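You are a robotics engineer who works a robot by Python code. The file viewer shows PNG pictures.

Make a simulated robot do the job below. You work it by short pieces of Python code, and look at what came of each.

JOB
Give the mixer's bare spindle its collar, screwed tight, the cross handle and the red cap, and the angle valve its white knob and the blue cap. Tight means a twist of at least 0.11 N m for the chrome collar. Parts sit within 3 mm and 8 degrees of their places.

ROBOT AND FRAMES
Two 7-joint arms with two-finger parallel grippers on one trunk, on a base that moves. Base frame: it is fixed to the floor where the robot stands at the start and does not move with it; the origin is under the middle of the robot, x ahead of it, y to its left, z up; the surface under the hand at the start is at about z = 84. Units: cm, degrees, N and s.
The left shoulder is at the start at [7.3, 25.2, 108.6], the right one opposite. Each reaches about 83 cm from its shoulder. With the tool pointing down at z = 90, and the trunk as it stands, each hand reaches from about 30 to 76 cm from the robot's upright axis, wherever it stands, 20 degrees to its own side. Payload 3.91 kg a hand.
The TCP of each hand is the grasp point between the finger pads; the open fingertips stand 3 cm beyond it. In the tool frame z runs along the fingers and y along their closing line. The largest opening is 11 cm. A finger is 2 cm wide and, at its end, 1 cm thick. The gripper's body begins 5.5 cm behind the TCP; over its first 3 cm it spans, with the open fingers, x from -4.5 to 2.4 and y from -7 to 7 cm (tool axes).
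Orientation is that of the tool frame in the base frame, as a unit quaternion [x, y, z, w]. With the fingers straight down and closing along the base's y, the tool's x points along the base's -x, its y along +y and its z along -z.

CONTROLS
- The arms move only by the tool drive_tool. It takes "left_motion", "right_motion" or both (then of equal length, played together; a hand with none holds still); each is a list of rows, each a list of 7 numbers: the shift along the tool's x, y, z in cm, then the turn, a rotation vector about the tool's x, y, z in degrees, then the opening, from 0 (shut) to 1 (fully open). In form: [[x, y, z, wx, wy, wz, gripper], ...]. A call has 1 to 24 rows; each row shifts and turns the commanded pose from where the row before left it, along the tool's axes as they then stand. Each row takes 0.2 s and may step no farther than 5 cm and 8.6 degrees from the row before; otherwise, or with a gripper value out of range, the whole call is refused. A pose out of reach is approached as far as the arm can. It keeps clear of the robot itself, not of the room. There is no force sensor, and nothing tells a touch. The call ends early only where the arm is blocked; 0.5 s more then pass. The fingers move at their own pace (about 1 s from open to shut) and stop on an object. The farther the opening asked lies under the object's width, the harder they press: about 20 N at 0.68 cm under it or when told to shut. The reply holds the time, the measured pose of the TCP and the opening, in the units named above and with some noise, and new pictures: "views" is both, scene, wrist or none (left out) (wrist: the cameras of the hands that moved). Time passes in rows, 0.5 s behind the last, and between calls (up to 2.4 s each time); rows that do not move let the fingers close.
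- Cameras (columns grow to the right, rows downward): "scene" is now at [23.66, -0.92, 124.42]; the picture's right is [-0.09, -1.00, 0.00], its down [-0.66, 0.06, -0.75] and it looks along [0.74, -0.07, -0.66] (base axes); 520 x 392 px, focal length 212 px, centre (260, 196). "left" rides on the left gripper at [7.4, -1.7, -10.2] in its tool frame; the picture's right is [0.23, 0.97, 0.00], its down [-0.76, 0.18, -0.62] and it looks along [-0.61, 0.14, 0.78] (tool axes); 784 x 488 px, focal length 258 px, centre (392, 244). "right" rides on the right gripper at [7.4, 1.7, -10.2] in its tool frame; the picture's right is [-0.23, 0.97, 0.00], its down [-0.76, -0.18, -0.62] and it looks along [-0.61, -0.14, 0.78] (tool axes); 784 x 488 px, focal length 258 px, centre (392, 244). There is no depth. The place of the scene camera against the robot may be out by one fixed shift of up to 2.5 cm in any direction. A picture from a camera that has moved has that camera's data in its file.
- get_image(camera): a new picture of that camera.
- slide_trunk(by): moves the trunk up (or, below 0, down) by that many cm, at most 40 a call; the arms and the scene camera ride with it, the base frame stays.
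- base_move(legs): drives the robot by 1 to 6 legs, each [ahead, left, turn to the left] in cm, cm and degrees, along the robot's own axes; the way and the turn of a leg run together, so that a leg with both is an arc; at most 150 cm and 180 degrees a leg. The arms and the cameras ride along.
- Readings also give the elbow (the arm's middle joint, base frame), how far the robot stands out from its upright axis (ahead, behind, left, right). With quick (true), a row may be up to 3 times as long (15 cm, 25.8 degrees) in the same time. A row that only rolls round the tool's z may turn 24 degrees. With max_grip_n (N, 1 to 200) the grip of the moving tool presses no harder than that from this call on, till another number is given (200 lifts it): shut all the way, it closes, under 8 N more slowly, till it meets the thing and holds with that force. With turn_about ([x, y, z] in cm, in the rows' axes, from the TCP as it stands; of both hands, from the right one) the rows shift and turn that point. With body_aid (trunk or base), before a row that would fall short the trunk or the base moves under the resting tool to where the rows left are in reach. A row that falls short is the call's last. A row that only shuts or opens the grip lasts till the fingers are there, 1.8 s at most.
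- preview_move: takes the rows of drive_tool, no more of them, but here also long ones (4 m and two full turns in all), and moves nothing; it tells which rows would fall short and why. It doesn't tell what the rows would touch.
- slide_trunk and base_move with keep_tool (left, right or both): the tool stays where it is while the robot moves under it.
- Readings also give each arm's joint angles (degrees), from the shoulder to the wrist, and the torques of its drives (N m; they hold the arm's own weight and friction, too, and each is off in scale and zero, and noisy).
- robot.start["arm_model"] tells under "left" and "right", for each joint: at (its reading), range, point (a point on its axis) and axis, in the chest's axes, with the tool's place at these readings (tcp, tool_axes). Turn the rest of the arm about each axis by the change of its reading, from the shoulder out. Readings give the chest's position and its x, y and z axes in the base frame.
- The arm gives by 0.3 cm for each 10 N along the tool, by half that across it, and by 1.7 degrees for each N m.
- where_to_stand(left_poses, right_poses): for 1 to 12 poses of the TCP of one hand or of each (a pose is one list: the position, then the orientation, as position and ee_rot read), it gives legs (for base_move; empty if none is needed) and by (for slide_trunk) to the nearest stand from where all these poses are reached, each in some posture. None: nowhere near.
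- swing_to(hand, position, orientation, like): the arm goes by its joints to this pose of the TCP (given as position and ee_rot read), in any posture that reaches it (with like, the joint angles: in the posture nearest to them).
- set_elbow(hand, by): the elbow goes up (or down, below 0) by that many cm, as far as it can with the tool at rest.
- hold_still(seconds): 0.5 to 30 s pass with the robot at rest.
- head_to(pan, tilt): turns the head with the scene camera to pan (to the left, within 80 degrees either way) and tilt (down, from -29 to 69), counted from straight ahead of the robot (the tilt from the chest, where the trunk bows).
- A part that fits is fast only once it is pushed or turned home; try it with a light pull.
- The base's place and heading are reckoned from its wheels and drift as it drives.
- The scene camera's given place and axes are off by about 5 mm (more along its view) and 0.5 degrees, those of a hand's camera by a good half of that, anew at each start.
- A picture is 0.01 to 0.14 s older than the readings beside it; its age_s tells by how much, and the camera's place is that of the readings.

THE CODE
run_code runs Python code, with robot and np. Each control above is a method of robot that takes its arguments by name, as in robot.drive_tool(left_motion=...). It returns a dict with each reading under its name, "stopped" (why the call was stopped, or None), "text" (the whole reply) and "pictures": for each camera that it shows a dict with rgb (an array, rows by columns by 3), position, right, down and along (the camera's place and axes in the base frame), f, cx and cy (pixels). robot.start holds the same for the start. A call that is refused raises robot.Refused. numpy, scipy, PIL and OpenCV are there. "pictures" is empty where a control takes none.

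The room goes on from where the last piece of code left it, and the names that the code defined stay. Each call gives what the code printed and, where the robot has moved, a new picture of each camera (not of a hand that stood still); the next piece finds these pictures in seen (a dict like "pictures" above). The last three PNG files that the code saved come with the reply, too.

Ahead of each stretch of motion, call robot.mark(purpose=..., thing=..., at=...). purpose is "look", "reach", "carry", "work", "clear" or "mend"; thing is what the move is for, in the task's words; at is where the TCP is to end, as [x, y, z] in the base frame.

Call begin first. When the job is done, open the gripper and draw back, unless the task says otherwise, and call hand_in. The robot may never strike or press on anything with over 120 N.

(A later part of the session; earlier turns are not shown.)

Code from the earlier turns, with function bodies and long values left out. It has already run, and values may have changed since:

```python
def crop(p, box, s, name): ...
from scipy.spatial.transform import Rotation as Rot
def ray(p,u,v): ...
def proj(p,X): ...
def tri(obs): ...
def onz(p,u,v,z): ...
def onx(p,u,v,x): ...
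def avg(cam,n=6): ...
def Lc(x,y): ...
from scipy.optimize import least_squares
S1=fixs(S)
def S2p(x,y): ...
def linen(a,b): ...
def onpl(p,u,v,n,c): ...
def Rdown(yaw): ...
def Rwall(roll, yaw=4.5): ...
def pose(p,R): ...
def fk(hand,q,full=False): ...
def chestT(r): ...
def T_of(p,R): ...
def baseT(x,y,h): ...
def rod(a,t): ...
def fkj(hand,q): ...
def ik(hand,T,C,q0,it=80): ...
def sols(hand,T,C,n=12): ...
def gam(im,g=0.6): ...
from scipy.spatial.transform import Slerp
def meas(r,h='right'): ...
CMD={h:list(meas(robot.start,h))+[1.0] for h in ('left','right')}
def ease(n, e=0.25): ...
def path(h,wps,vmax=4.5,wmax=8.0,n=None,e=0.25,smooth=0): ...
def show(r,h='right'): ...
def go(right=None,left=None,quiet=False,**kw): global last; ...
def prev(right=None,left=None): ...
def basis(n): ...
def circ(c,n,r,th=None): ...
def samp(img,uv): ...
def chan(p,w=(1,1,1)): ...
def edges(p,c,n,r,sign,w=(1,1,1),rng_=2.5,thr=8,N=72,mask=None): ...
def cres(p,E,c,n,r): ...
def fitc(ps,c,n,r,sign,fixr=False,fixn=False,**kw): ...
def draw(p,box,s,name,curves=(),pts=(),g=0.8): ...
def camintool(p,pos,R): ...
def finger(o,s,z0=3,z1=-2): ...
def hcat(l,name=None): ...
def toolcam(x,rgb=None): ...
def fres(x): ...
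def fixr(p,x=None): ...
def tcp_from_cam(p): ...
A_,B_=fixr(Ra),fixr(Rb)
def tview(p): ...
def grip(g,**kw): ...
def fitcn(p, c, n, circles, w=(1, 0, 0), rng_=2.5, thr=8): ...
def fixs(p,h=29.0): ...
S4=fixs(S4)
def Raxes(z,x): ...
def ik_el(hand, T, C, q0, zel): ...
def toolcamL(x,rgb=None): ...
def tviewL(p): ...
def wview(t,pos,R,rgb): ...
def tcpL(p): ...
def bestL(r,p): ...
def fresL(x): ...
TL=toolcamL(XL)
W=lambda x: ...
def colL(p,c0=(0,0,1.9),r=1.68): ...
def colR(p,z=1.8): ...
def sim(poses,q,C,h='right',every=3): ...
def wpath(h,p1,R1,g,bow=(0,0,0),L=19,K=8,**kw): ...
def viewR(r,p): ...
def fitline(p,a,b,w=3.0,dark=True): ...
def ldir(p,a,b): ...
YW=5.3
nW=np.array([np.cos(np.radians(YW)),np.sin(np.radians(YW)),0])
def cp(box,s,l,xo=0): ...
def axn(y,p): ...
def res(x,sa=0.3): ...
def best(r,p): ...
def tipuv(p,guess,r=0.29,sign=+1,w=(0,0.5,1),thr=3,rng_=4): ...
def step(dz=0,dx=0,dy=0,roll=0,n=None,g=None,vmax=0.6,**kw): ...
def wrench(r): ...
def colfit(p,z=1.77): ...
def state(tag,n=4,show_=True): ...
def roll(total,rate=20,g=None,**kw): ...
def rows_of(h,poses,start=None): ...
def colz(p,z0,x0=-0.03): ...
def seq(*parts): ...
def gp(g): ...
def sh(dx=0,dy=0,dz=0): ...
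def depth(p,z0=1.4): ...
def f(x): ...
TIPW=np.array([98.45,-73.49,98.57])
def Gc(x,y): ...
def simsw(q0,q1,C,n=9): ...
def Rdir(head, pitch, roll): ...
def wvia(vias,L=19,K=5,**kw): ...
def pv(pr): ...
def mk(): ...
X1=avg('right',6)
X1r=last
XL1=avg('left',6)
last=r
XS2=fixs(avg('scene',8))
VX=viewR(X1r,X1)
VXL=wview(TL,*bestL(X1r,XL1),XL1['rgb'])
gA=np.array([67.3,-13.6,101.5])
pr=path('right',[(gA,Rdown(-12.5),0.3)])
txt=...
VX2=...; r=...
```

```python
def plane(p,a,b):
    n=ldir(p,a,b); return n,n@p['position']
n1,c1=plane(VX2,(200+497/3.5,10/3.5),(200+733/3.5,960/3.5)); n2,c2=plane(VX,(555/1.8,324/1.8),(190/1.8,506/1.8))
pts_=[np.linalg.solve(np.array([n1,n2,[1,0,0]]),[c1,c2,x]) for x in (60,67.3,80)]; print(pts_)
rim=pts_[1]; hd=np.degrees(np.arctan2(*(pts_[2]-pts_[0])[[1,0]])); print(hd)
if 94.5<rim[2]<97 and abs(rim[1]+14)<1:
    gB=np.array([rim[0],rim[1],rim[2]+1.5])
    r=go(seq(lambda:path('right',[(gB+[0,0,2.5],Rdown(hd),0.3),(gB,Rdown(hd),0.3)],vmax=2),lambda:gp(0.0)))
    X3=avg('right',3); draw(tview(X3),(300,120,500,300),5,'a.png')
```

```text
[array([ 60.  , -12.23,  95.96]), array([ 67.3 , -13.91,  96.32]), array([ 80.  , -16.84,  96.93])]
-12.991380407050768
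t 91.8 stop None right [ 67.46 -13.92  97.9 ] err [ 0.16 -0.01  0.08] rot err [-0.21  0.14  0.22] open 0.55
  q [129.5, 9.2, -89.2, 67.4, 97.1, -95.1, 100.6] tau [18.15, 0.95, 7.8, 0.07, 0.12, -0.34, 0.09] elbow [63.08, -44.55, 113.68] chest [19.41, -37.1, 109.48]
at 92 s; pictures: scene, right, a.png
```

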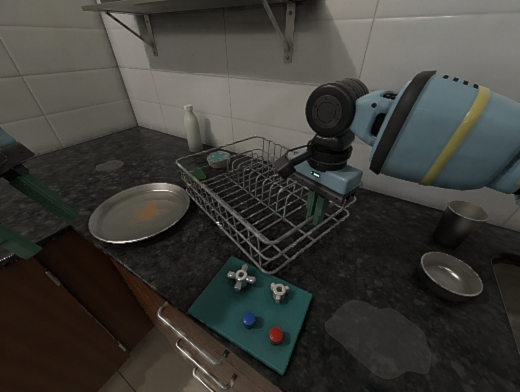

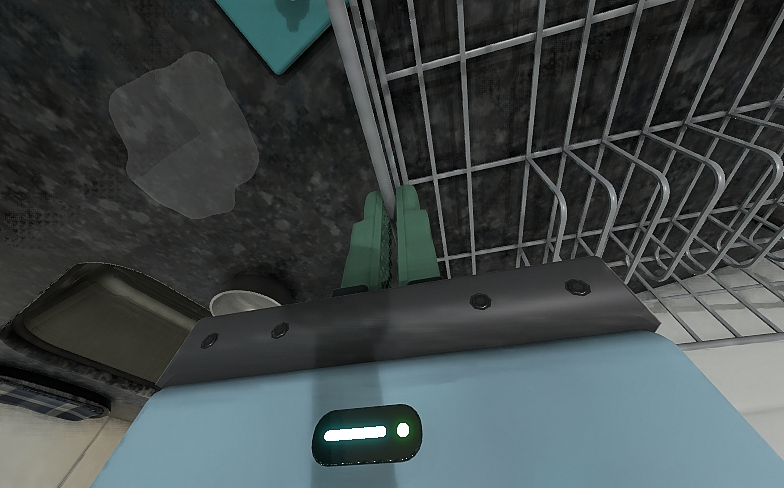

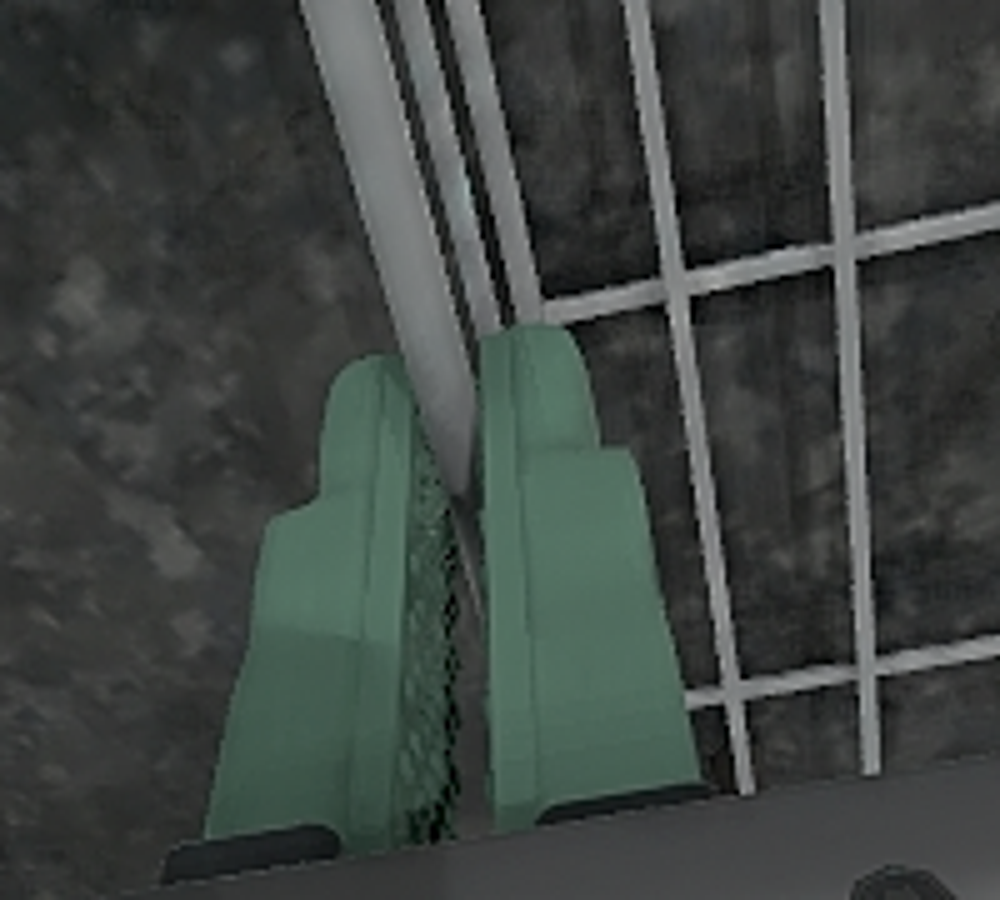

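```python
p,R,g=CMD['right']; gT=np.array([76.55,-26.3,p[2]])
pr=path('right',[((p+gT)/2+[0.5,0,0],Rdown(-5),0),(gT,Rdown(4.8),0)],vmax=1.6,smooth=1); txt=pv(pr); print(len(pr),txt)
if 'short' not in txt:
    robot.mark(purpose='mend',thing='dish rack (put it back)',at=[float(x) for x in gT])
    r=go(pr); X4=avg('right',3); X4r=last; XS4=fixs(avg('scene',6))
    old=np.array([[65.3,-27.4,96],[96.6,-24.9,96],[93.4,16,96],[62.1,13.4,96],[65.3,-27.4,96]])
    draw(XS4,(60,80,520,392),3,'a.png',[old],g=0.7)
    S1n=dict(S1); draw(S1n,(0,60,400,320),3.3,'b.png',[old],g=0.7)
```

```text
12 every row is in reach
t 94.6 stop None right [ 76.41 -25.93  97.9 ] err [-0.14  0.37  0.08] rot err [-0.7   0.2  -0.47] open 0.54
  q [129.6, 28.3, -89.4, 74.9, 96.7, -95.8, 70.7] tau [16.91, 2.19, 5.71, -1.56, -0.88, -1.46, 0.15] elbow [66.11, -55.05, 112.62] chest [19.55, -37.03, 109.42]
at 95 s; pictures: scene, right, a.png, b.png
```

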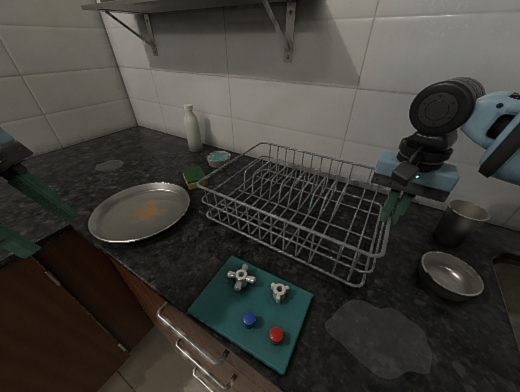

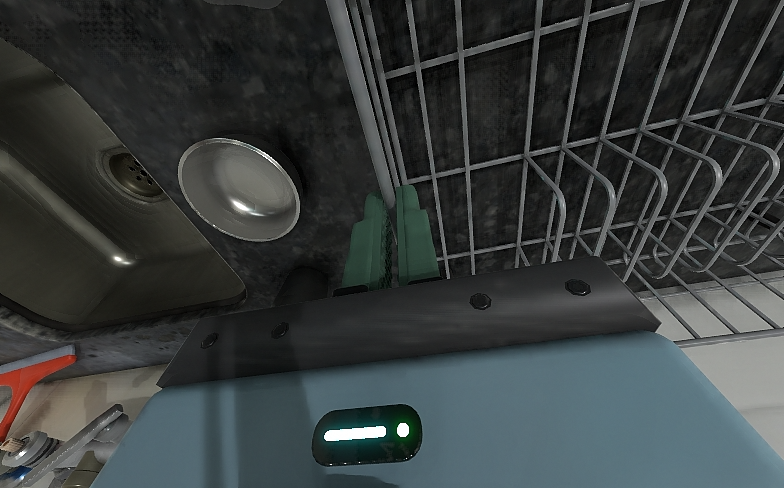

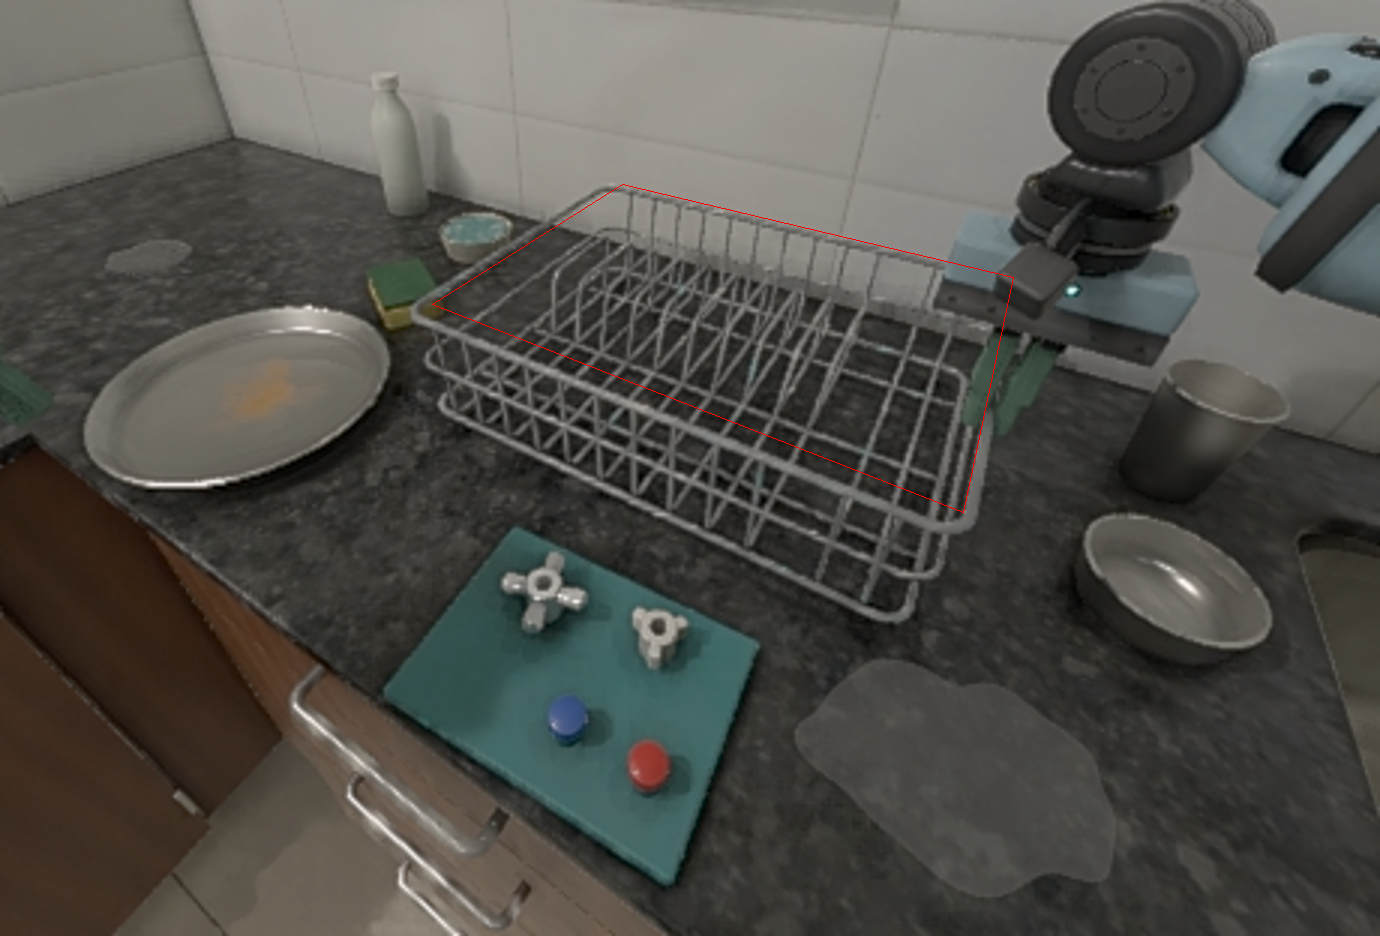

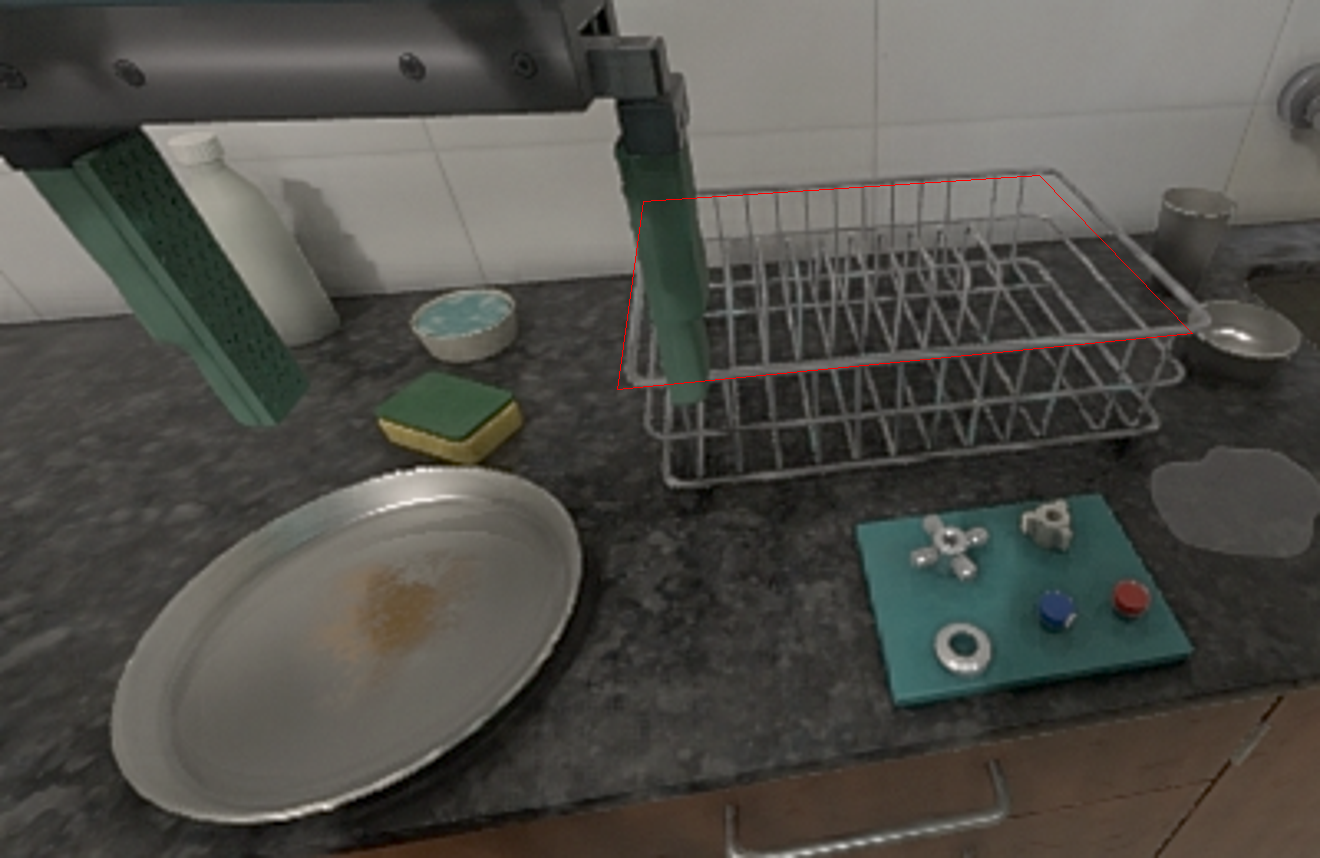

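```python
def X4p(x,y): return (XS4,60+x/3,80+y/3)
def S1p(x,y): return (S1,x/3.3,60+y/3.3)
print('FR bottom now',onz(*X4p(903,617),86.2),'before',onz(S4,424/2.5,772/2.5,86.2),onz(*S1p(1154,428),86.2))
print('FL bottom now',onz(*X4p(443,405),86.2),'before',onz(*S1p(670,483),86.2))
print('FR top now',onz(*X4p(965,526),96),'before',onz(S4,403/2.5,692/2.5,96))
print('puddle tip now',onz(*X4p(797,738),84.2),'start',onz(*S1p(1152,495),84.2))
print('sponge',onz(*X4p(403,282),87.5),onz(*S1p(447,405),87.5),'tub',onz(*X4p(477,228),88.5),onz(*S1p(464,312),88.5),'plate',onz(*X4p(238,397),86),onz(*S1p(347,643),86))
print('mat',onz(*X4p(516,529),85.2),onz(*S1p(858,524),85.2),onz(*X4p(672,878),85.2),onz(*S1p(1191,650),85.2))
```

```text
FR bottom now [ 64.5  -27.01  86.2 ] before [ 65.46 -27.09  86.2 ] [ 66.26 -27.74  86.2 ]
FL bottom now [60.75 12.66 86.2 ] before [63.15 11.8  86.2 ]
FR top now [ 64.39 -27.69  96.  ] before [ 64.72 -27.73  96.  ]
puddle tip now [ 54.49 -24.37  84.2 ] start [ 60.54 -25.78  84.2 ]
sponge [71.69 31.37 87.5 ] [72.88 31.1  87.5 ] tub [85.48 33.27 88.5 ] [86.5  33.72 88.5 ] plate [50.2  28.97 86.  ] [50.78 30.2  86.  ]
mat [55.1  -1.55 85.2 ] [58.6  -2.24 85.2 ] [ 44.28 -22.02  85.2 ] [ 46.21 -22.11  85.2 ]
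at 95 s; pictures: none, as the robot has not moved
```

```python
hub=onz(VX,742/1.8,257/1.8,87.9); an=[]
for x,y in [(765,210),(782,277),(720,291),(702,230)]:
    a=onz(VX,x/1.8,y/1.8,87.1)-hub; an.append(np.degrees(np.arctan2(a[1],a[0]))%90); print(np.hypot(a[0],a[1]),an[-1])
yawX=np.mean(an)+45; print(hub,yawX)
def mk():
    p,R,g=CMD['right']
    return path('right',[(p+[-0.5,0.5,4.5],R,0.3),((59,-12,102),Rdown(50),0.45),((hub[0]+1,hub[1]-0.5,99),Rdown(yawX),0.48),((hub[0],hub[1],94),Rdown(yawX),0.48)],smooth=1)
pr=seq(lambda:gp(0.28),mk); txt=pv(pr+[(np.array([hub[0],hub[1],89]),Rdown(yawX),0.48)]); print(len(pr),txt)
if 'short' not in txt:
    robot.mark(purpose='reach',thing='cross handle',at=[float(hub[0]),float(hub[1]),89])
    r=go(pr); Y1=avg('right',6); Y1r=last; VY=viewR(Y1r,Y1)
    draw(VY,(310,120,480,270),7,'a.png')
```

```text
2.4137692533588675 23.978104248752743
2.720561938410063 22.411736877531823
2.431076276887169 24.491838086710278
2.4310148984000426 23.721450842390354
[52.42 -7.2  87.9 ] 68.6507825138463
14 every row is in reach
t 98.3 stop None right [52.4  -7.43 94.14] err [-0.02 -0.23  0.14] rot err [-0.16  0.03 -0.16] open 5.2
  q [125.6, -4.5, -88.7, 74.5, 94.8, -92.1, 39.3] tau [16.56, -0.03, 7.97, -0.2, -0.03, -0.03, 0.02] elbow [59.08, -37.61, 111.77] chest [19.4, -37.12, 109.85]
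at 98 s; pictures: scene, right, a.png
```

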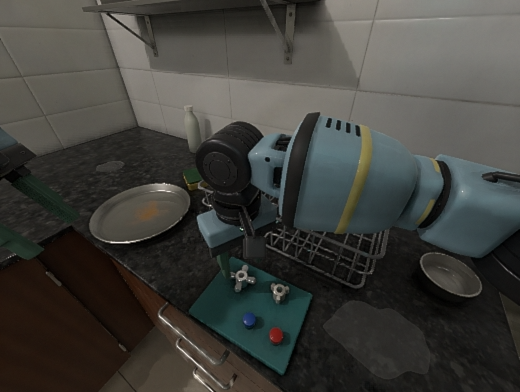

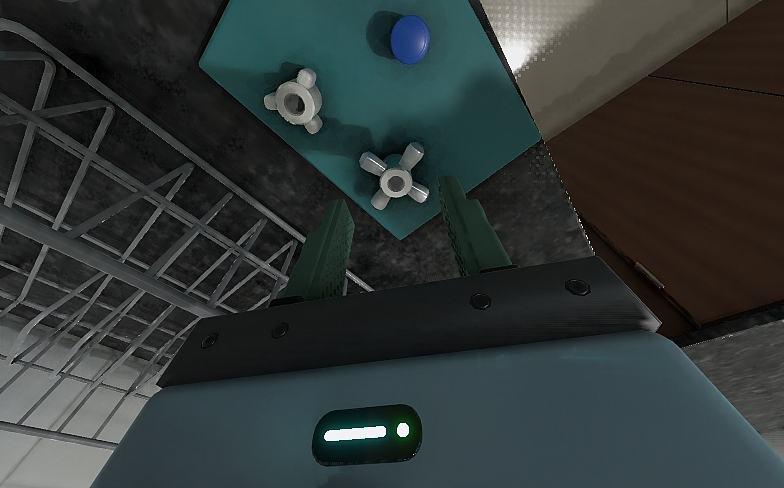

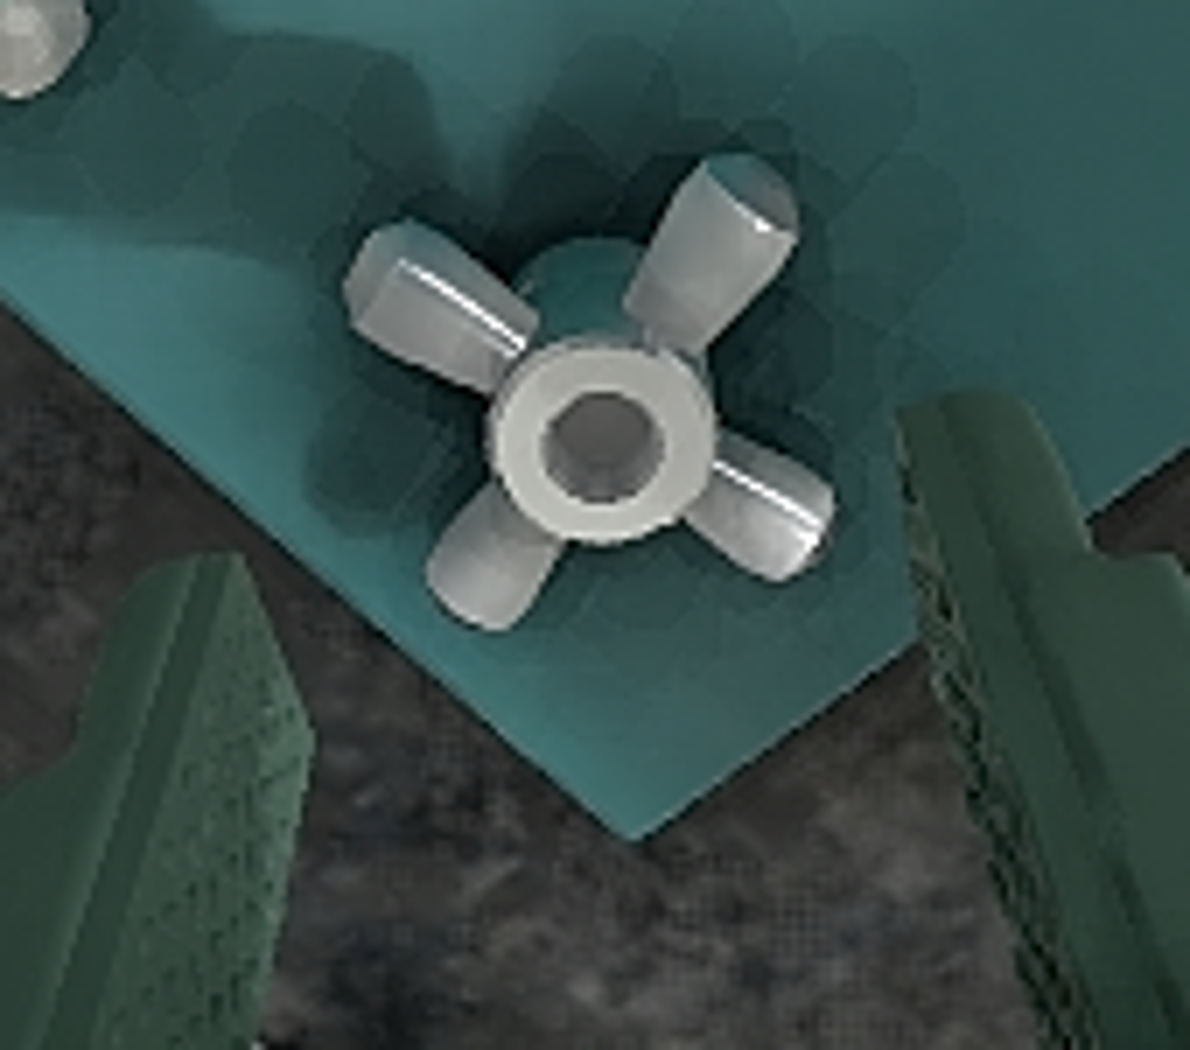

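```python
ch,rh,m,_=fitc([VX,VY],onz(VY,310+604/7,120+447/7,87.9),[0,0,1],0.52,+1,rng_=2.5); print('hole',ch,rh,m)
print('hole by VY',fitc([VY],ch,[0,0,1],0.52,+1,fixn=True)[:3], 'rim',fitc([VY],ch,[0,0,1],0.95,-1,fixn=True)[:3])
print('hole by A,B',fitc([A_,B_],[54.13,-7.8,87.94],[0,0,1],0.52,+1)[:3])
c=fitc([VY],onz(VY,310+604/7,120+447/7,87.9),[0,0,1],0.52,+1,fixn=True)[0]
def arms(c,a0,dz=0.75,R=2.6,r=0.55):
    out=[]
    for k in range(4):
        u=np.array([np.cos(np.radians(a0+90*k)),np.sin(np.radians(a0+90*k)),0]); out.append(circ(c-[0,0,dz]+R*u,u,r))
    return out
draw(VY,(345,130,445,220),12,'a.png',arms(c,23.6)+[circ(c-[0,0,2.7],[0,0,1],1.02),circ(c,[0,0,1],0.95)])
print(c)
```

```text
hole [52.43 -7.01 87.79] 0.5950595609575606 0.2
hole by VY (array([52.42, -7.01, 87.79]), np.float64(0.6018013637604029), np.float64(0.2)) rim (array([52.36, -7.04, 87.79]), np.float64(1.1039115168397693), np.float64(0.33))
hole by A,B (array([54.24, -7.78, 87.83]), np.float64(0.5281378579933252), np.float64(0.56))
[52.39 -7.05 87.9 ]
at 98 s; pictures: a.png
```

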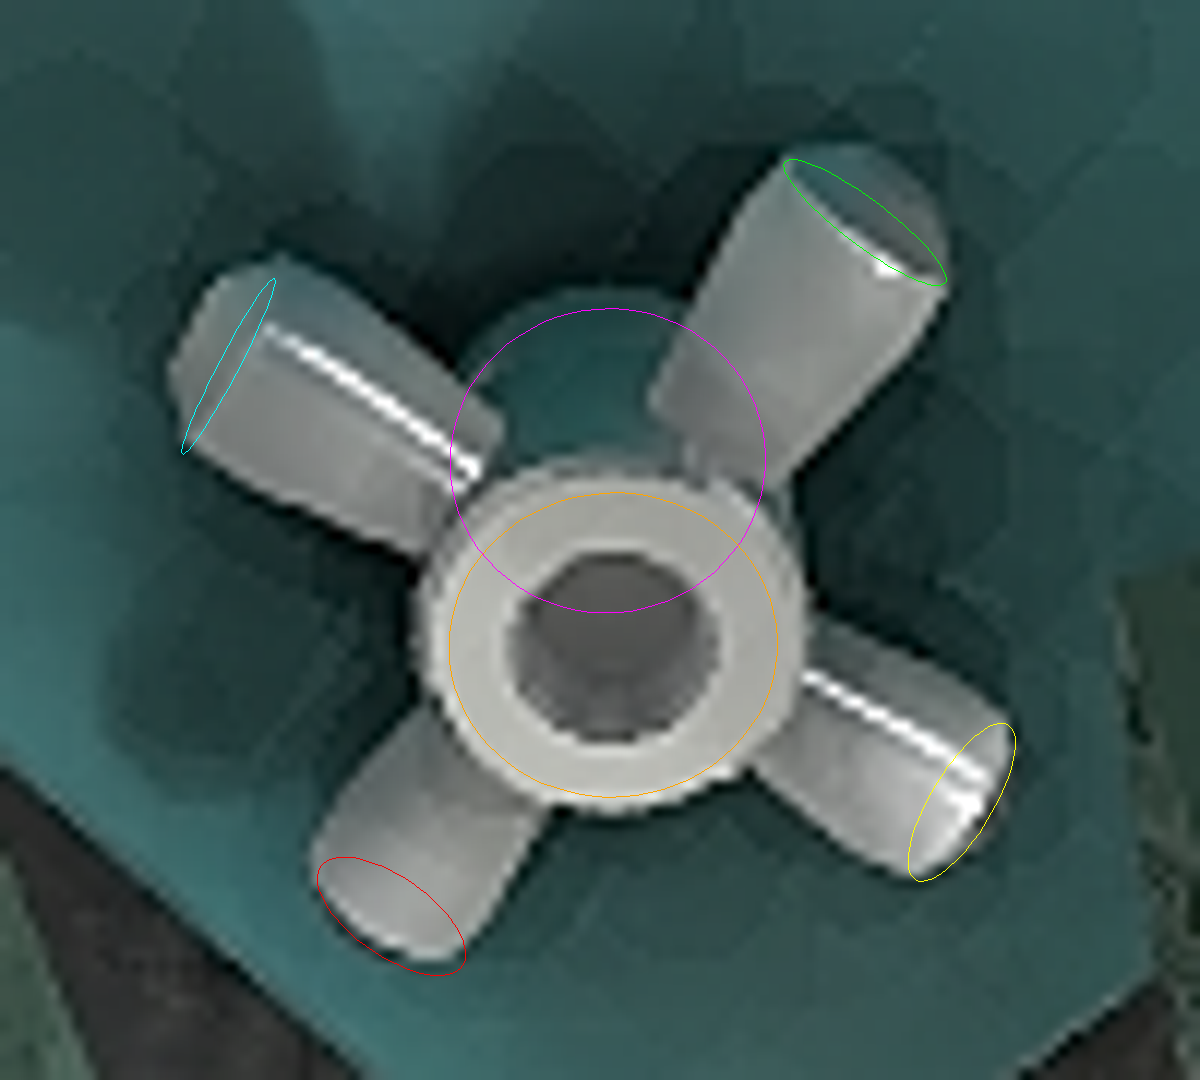

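```python
pB,RB=best(Y1r,Y1); err=pB-CMD['right'][0]; print('tracking',err)
tg=np.array([52.41,-7.03,88.9])-0.7*err
r=go(path('right',[(tg+[0,0,2.5],Rdown(68.3),0.46),(tg,Rdown(68.3),0.44)],vmax=2.0))
Y2=avg('right',4); t=tview(Y2)
def hubR(p,z=1.05,x=0,r=0.6):
    t=tview(p); c,rr,m,_=fitc([t],[x,0.03,z],[0,0,1],r,+1,fixn=True,rng_=3.5); return c,round(rr,3),m
pB,RB=best(last,Y2); zt=pB[2]-87.85; h=hubR(Y2,zt); print(pB,h)
if np.hypot(*h[0][:2])<0.3:
    r=grip(0.0,max_grip_n=12); Y3=avg('right',4); print(hubR(Y3,zt))
    robot.mark(purpose='carry',thing='cross handle to the mixer spindle',at=[96,-73.7,98.6])
    p,R,g=CMD['right']; r=go(path('right',[(p+[0,0,4],R,0)],vmax=2.5)); Y4=avg('right',4); print(hubR(Y4,zt))
    hcat([draw(tview(q),(335,150,455,280),4,None) for q in (Y2,Y3,Y4)],'a.png')
```

```text
tracking [-0.02 -0.24  0.19]
t 99.4 stop None right [52.49 -6.85 88.72] err [ 0.07  0.01 -0.05] rot err [-0.16  0.03 -0.1 ] open 4.89
  q [120.4, -5.3, -91.6, 73.5, 90.4, -88.3, 39.2] tau [16.54, 0.25, 7.76, 0.59, 0.04, -0.05, 0.03] elbow [58.69, -37.19, 108.65] chest [19.41, -37.11, 109.84]
[52.52 -6.9  88.76] (array([-0.05,  0.05,  0.91]), np.float64(0.612), np.float64(0.11))
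t 100.3 stop None right [52.48 -6.86 88.7 ] err [ 0.06  0.   -0.07] rot err [-0.16  0.03 -0.1 ] open 3.56
  q [120.4, -5.3, -91.6, 73.5, 90.4, -88.3, 39.2] tau [16.5, 0.12, 8.21, 0.54, 0.05, -0.07, 0.01] elbow [58.69, -37.19, 108.65] chest [19.41, -37.11, 109.84]
(array([-0.05,  0.02,  0.91]), np.float64(0.618), np.float64(0.19))
t 101.2 stop None right [52.57 -6.84 92.78] err [0.15 0.02 0.01] rot err [-0.16  0.03 -0.1 ] open 3.54
  q [124.6, -5.5, -89.6, 72.8, 93.9, -91.0, 38.9] tau [16.52, 1.3, 8.02, 0.46, 0.01, -0.07, 0.03] elbow [58.82, -36.78, 111.01] chest [19.52, -37.12, 109.8]
(array([-0.04,  0.02,  0.91]), np.float64(0.618), np.float64(0.11))
at 101 s; pictures: scene, right, a.png
```

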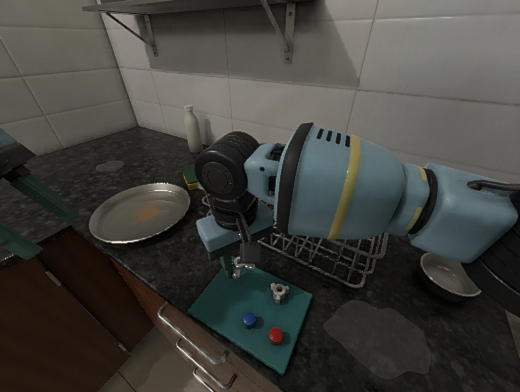

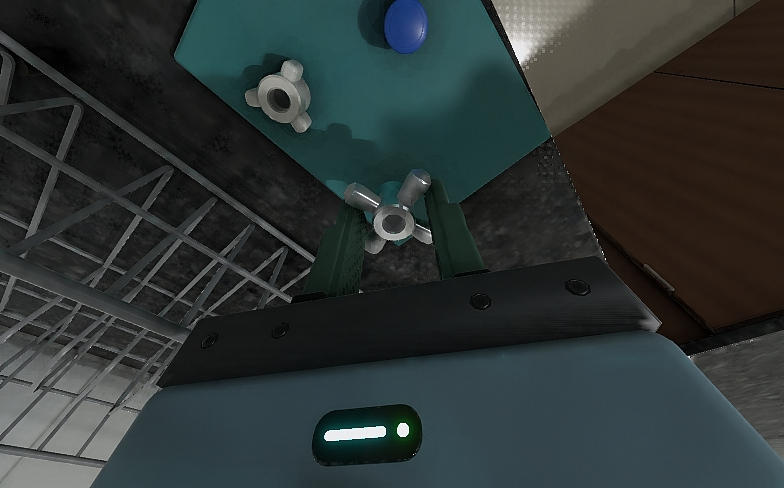

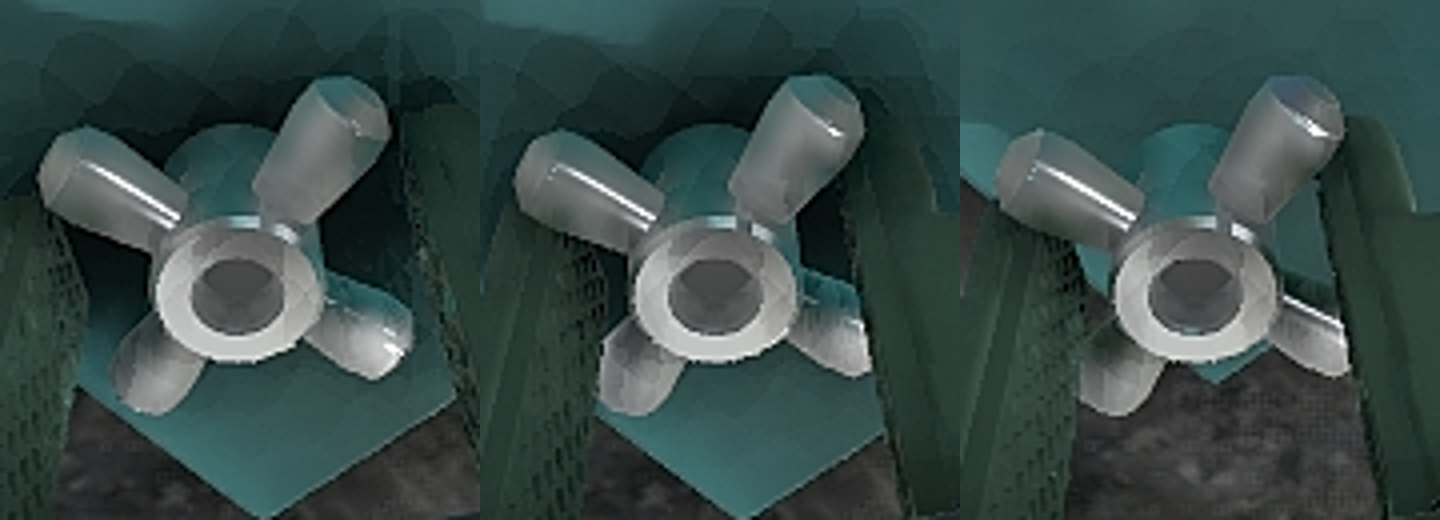

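```python
def boxd(P,c,h,yaw=5):
    d=np.abs(Rot.from_euler('z',-yaw,degrees=True).apply(P-np.array(c)))-np.array(h); return np.linalg.norm(np.maximum(d,0),axis=-1)
def segd(P,a,b):
    a=np.array(a,float);b=np.array(b,float); t=np.clip((P-a)@(b-a)/((b-a)@(b-a)),0,1); return np.linalg.norm(P-a-t[:,None]*(b-a),axis=1)
def clear(poses,q,C,verbose=True):
    hand=[(0,0,3.5,1.5),(0,2.5,2.5,1),(0,-2.5,2.5,1),(0,0,-2,3.5)]+[(x,y,z,1) for x in (-3.5,1.5) for y in (-6,6) for z in (-6.3,-10)]+[(8.6,1.9,-11.5,2.8),(7,1.5,-14,2),(0,0,-14,4.5),(0,0,-19,5)]
    hand=np.array(hand); best_={}
    for i,(p,R,g) in enumerate(poses):
        q,e,el=ik('right',T_of(p,R),C,q); w=p-R.apply([0,0,19])
        P=np.r_[p+R.apply(hand[:,:3]),[w+(el-w)*s for s in (.3,.5,.75,1)]]; rad=np.r_[hand[:,3],6.5,6.5,5.5,6]
        D={'rack':boxd(P,(79.3,-5.7,90),(16.5,21.3,6.5)),'counter':np.where(P@nW>40,P[:,2]-84.3,99),'cup':segd(P,(93,-42,84),(93,-42,93))-4,'lever':segd(P,(95.9,-62,102.6),(96,-56,97))-1,'spout':np.minimum(segd(P,(86.3,-68,114),(87,-68,118)),segd(P,(87,-68,118),(103,-66,118)))-1.2}
        for k,d in D.items():
            m=(d-rad).min()
            if k not in best_ or m<best_[k][0]: best_[k]=(round(float(m),1),i,int((d-rad).argmin()))
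        if verbose and (i%3==2 or i==len(poses)-1): print(i,q.round(),round(e,2),'el',el.round(),'tcp',p.round())
    print(best_); return q
def bez(ctrl,Ra,Rb,g0,g1,rs=(0.15,1.0),K=14):
    """TCP on a Bezier curve; the turn runs over the share rs of the way"""
    from math import comb
    ctrl=np.array(ctrl,float); n=len(ctrl)-1; sl=Slerp([0,1],Rot.concatenate([Ra,Rb])); out=[]
    for s in np.linspace(0,1,K+1)[1:]:
        p=sum(comb(n,k)*s**k*(1-s)**(n-k)*ctrl[k] for k in range(n+1)); u=np.clip((s-rs[0])/(rs[1]-rs[0]),0,1)
        out.append((p,sl(u),g0+(g1-g0)*s))
    return out
p,R,g=CMD['right']; PX=TIPW-11*nW
pr=path('right',bez([p,p+[-1,-3,20],(66,-58,108),PX-8*nW+[0,0,1],PX],R,Rwall(-45,YW),0,0,rs=(0.2,0.95)),e=0.15,vmax=4.7); print(len(pr))
clear(pr,np.array(last['right_joint angles']),chestT(last)); print(pv(pr))
```

```text
21
2 [131.   2. -85.  83.  99. -97.  42.] 0.0 el [ 61. -41. 115.] tcp [ 53. -11. 100.]
5 [ 136.   23.  -81.  108.  101. -101.   48.] 0.0 el [ 65. -53. 118.] tcp [ 57. -24. 105.]
8 [ 140.   48.  -80.  130.   92. -103.   45.] 0.01 el [ 64. -67. 117.] tcp [ 62. -37. 106.]
11 [138.  78. -80. 143.  76. -98.  28.] 0.3 el [ 57. -82. 112.] tcp [ 67. -50. 105.]
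14 [133. 108. -87. 143.  54. -70.   9.] 0.01 el [ 43. -90. 107.] tcp [ 74. -62. 103.]
17 [ 139.  118. -110.  126.   18.  -35.   19.] 0.01 el [ 37. -91. 104.] tcp [ 82. -72. 100.]
20 [ 165.  118. -135.  112.  -11.  -25.   35.] 0.01 el [ 40. -89.  97.] tcp [ 87. -75.  99.]
{'rack': (4.2, 0, 4), 'counter': (4.0, 20, 12), 'cup': (20.6, 12, 0), 'lever': (11.2, 20, 0), 'spout': (9.7, 16, 4)}
right hand would fall short: row 13, 14 (row 13: joint 4 at its end (1 is at the shoulder); short by 2.3 cm and 3.0 degrees; another posture of the arm reaches the last pose; with body_aid the robot looks for a place from which the rows are in reach)
at 101 s; pictures: scene
```

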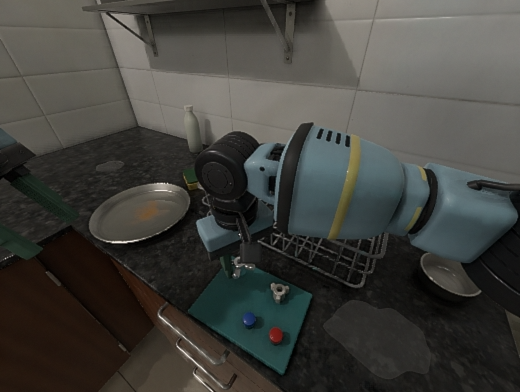

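```python
def wbez(ctrlmid,p1,R1,g1,rs,K=16,L=19):
    p0,R0,g0=CMD['right']; c=[p0-R0.apply([0,0,L])]+[np.array(x,float) for x in ctrlmid]+[np.array(p1)-R1.apply([0,0,L])]
    return [(w+R.apply([0,0,L]),R,g) for w,R,g in bez(c,R0,R1,g0,g1,rs=rs,K=K)]
p,R,g=CMD['right']
for mid,rs in [([(54,-10,132),(76,-52,122),(65,-76,101)],(0.3,0.95)),([(54,-10,132),(82,-55,120),(66,-77,102)],(0.3,0.95))]:
    pr=path('right',wbez(mid,PX,Rwall(-45,YW),0,rs),e=0.15,vmax=4.7); print(len(pr))
    clear(pr,np.array(last['right_joint angles']),chestT(last)); print(pv(pr))
```

```text
22
2 [130.   2. -85.  80.  98. -97.  40.] 0.0 el [ 61. -41. 114.] tcp [ 54. -11.  99.]
5 [ 132.   23.  -82.   99.  102. -101.   39.] 0.0 el [ 65. -52. 116.] tcp [ 59. -23. 103.]
8 [ 132.   45.  -83.  114.   92. -100.   32.] 0.0 el [ 66. -65. 114.] tcp [ 67. -34. 102.]
11 [130.  67. -85. 123.  73. -91.  20.] 0.0 el [ 61. -77. 112.] tcp [ 75. -45. 100.]
14 [124.  89. -88. 126.  53. -69.  12.] 0.01 el [ 52. -86. 109.] tcp [ 81. -56.  98.]
17 [121. 105. -99. 121.  21. -39.  26.] 0.01 el [ 44. -90. 108.] tcp [ 85. -68.  97.]
20 [ 138.  111. -118.  114.  -20.  -30.   57.] 0.0 el [ 41. -90. 105.] tcp [ 87. -74.  99.]
21 [ 143.  111. -123.  112.  -27.  -29.   63.] 0.0 el [ 42. -90. 104.] tcp [ 87. -75.  99.]
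{'rack': (1.5, 7, 0), 'counter': (4.0, 21, 12), 'cup': (10.2, 13, 0), 'lever': (8.2, 16, 2), 'spout': (6.6, 16, 4)}
every row is in reach
22
2 [130.   2. -85.  80.  98. -96.  39.] 0.0 el [ 61. -41. 114.] tcp [ 55. -11.  99.]
5 [ 132.   24.  -82.   98.  102. -101.   37.] 0.0 el [ 66. -53. 115.] tcp [ 61. -23. 102.]
8 [132.  45. -83. 111.  92. -99.  28.] 0.0 el [ 66. -65. 114.] tcp [ 68. -34. 102.]
11 [129.  67. -85. 119.  74. -90.  16.] 0.0 el [ 61. -76. 111.] tcp [ 77. -45. 100.]
14 [124.  88. -88. 121.  55. -67.   8.] 0.01 el [ 53. -85. 109.] tcp [ 83. -57.  98.]
17 [121. 104. -98. 117.  24. -37.  24.] 0.01 el [ 45. -90. 108.] tcp [ 87. -69.  97.]
20 [ 139.  110. -118.  113.  -20.  -29.   57.] 0.0 el [ 42. -90. 105.] tcp [ 87. -74.  99.]
21 [ 143.  111. -123.  112.  -27.  -29.   62.] 0.0 el [ 42. -90. 104.] tcp [ 87. -75.  99.]
{'rack': (1.5, 6, 0), 'counter': (4.0, 21, 12), 'cup': (8.8, 12, 0), 'lever': (6.7, 15, 2), 'spout': (5.7, 16, 5)}
every row is in reach
at 101 s; pictures: scene
```

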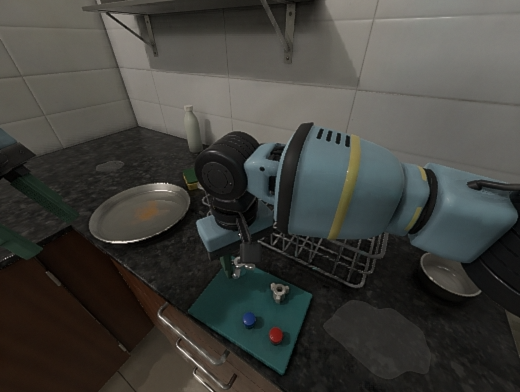

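```python
pr=path('right',wbez([(50,-12,138),(76,-52,128),(65,-76,102)],PX,Rwall(-45,YW),0,(0.3,0.95)),e=0.15,vmax=4.7); print(len(pr))
clear(pr,np.array(last['right_joint angles']),chestT(last),verbose=False); txt=pv(pr); print(txt)
if 'short' not in txt:
    robot.head_to(pan=-27,tilt=33)
    robot.mark(purpose='carry',thing='cross handle to the mixer spindle',at=[96,-73.7,98.6])
    r=go(pr); Z1=avg('right',6); Z1r=last; VZ=viewR(Z1r,Z1); print(hubR(Z1,0.91))
    draw(VZ,(320,100,470,270),7,'a.png',[circ(TIPW,nW,0.3),circ(TIPW+1.43*nW,nW,1.33),circ(TIPW+1.7*nW,nW,1.65)])
```

```text
22
{'rack': (4.2, 0, 4), 'counter': (4.0, 21, 12), 'cup': (11.9, 13, 0), 'lever': (7.6, 16, 0), 'spout': (5.0, 16, 4)}
every row is in reach
t 107.3 stop None right [ 87.5  -74.74  98.64] err [ 0.   -0.23  0.07] rot err [-0.22 -0.01  0.15] open 3.53
  q [147.4, 112.0, -125.4, 111.4, -24.1, -27.1, 57.8] tau [1.92, -8.17, 9.69, 2.51, -0.44, -0.4, -0.06] elbow [41.35, -90.3, 102.54] chest [19.44, -37.15, 109.88]
(array([-0.  ,  0.02,  0.91]), np.float64(0.613), np.float64(0.22))
at 107 s; pictures: scene, right, a.png
```

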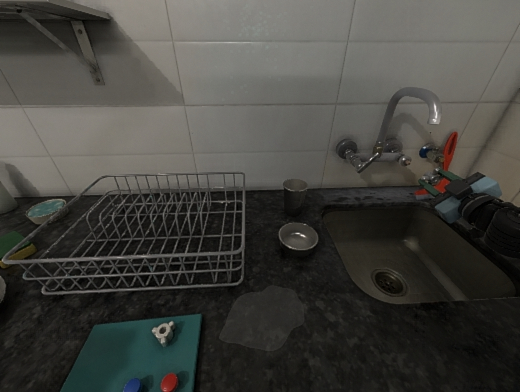

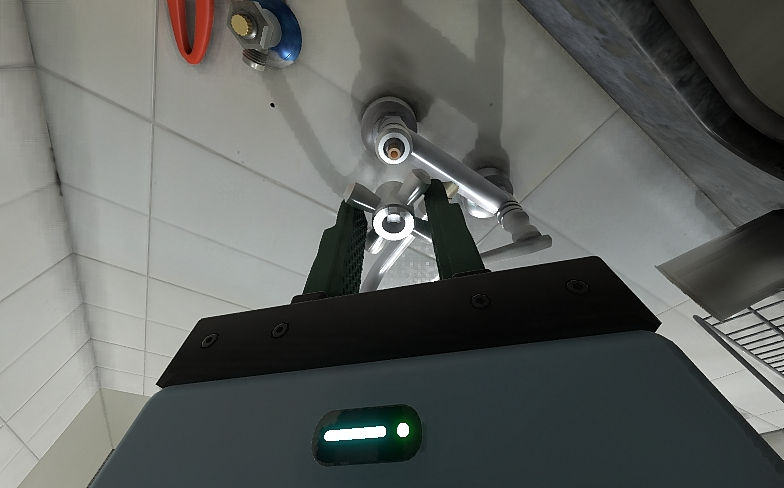

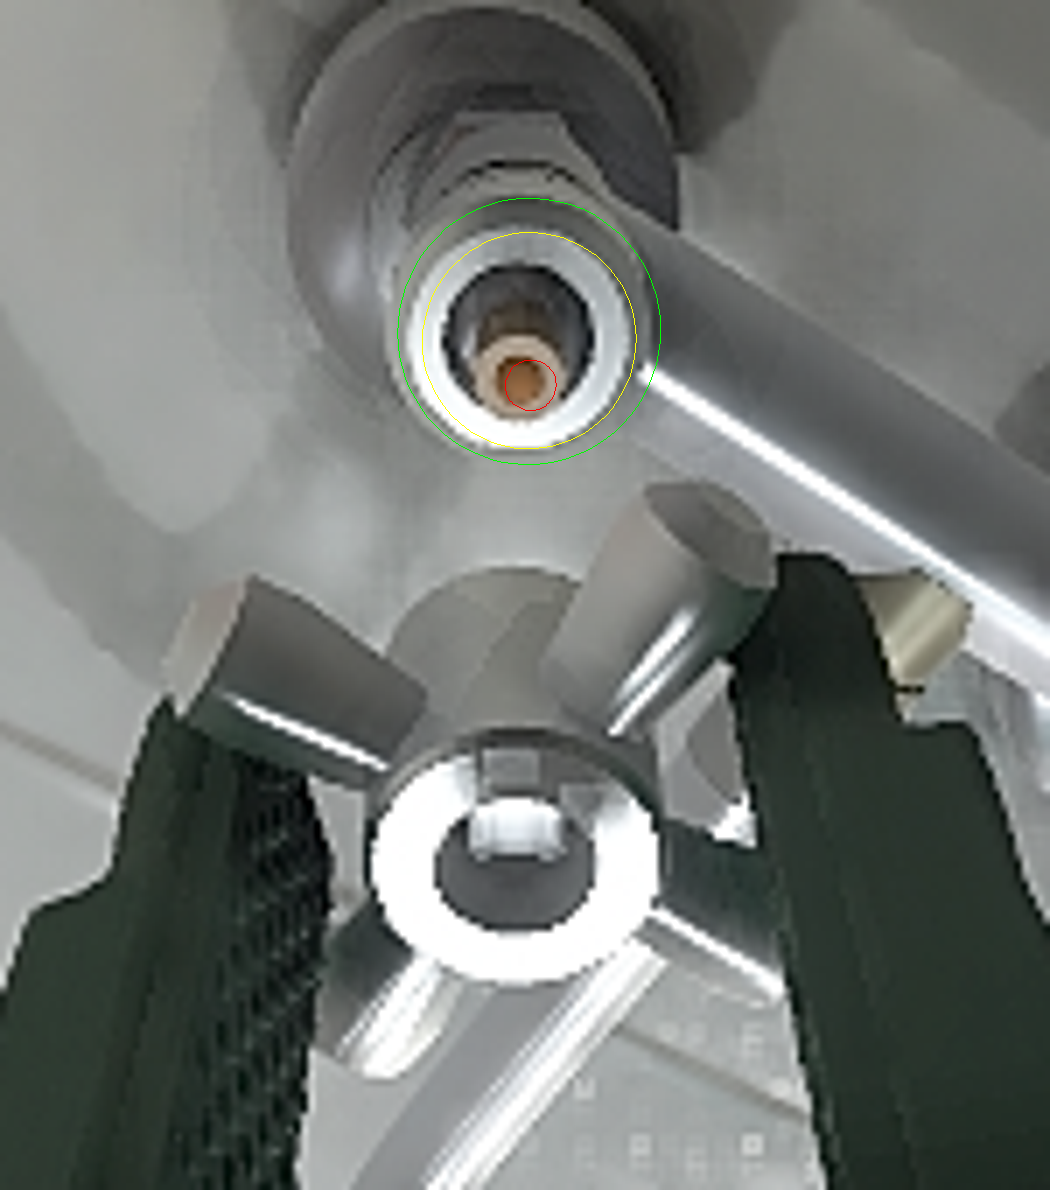

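```python
TIPW=np.array([98.5,-73.49,98.57])
def spind(r,p,lim=None,use_tip=True,draw_=None):
    """where the mixer's axis lies in the tool frame: at the depth given by the readings"""
    t=tview(p); pR,RR=best(r,p); tt=RR.inv().apply(TIPW-pR); n=RR.inv().apply(nW); x=tt[:2].copy()
    Cs=[(1.43,0.93,0),(1.43,1.33,0),(1.70,1.65,0),(2.63,1.65,0)]+([(0,0.3,1)] if use_tip else [])
    for it in range(3):
        c=np.r_[x,tt[2]]
        Es=[edges(t,c+d*n,n,r_,sg,rng_=2.5 if it==0 else 1.5,thr=6,mask=(lambda E,th,d=d,c=c:(E[:,1]<(lim or 999))&((d<2)|(E[:,1]<proj(t,c+d*n)[1]-6)))) for d,r_,sg in Cs]
        s=least_squares(lambda x:np.concatenate([cres(t,E,np.r_[x,tt[2]]+d*n,n,r_) for E,(d,r_,sg) in zip(Es,Cs) if len(E)]),x,loss='cauchy',f_scale=0.3); x=s.x
    c=np.r_[x,tt[2]]
    if draw_: draw(t,draw_,10,'a.png',[circ(c+d*n,n,r_) for d,r_,sg in Cs],Es)
    print('by readings',tt,'by picture',c,'n',np.degrees(n[:2]),'res',round(np.median(np.abs(s.fun)),2),[len(E) for E in Es]); return c
c=spind(Z1r,Z1)
p,R,g=CMD['right']; tg=p+R.apply([c[0]+0.01,c[1]-0.02,c[2]-4.4])
r=go(path('right',[(tg-3*nW,R,0),(tg,R,0)],vmax=2.2)); Z2=avg('right',6); Z2r=last
c=spind(Z2r,Z2,lim=180,use_tip=False,draw_=(340,130,450,250)); print(hubR(Z2,0.91))
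```

```text
by readings [-0.01  0.22 11.03] by picture [ 0.05  0.1  11.03] n [ 0.05 -0.21] res 0.23 [72, 72, 46, 23, 64]
t 108.5 stop None right [ 94.12 -74.04  98.3 ] err [ 0.02 -0.16 -0.17] rot err [-0.18  0.1   0.05] open 3.55
  q [139.0, 97.9, -123.4, 97.8, -33.1, -28.5, 76.8] tau [5.75, -5.13, 9.56, 1.13, -0.32, -0.67, -0.07] elbow [47.99, -88.04, 106.39] chest [19.48, -37.04, 109.65]
by readings [-0.32 -0.08  4.42] by picture [-0.16 -0.18  4.42] n [-0.  -0.2] res 0.21 [26, 22, 29, 30]
(array([-0.02,  0.02,  0.91]), np.float64(0.614), np.float64(0.23))
at 109 s; pictures: scene, right, a.png
```

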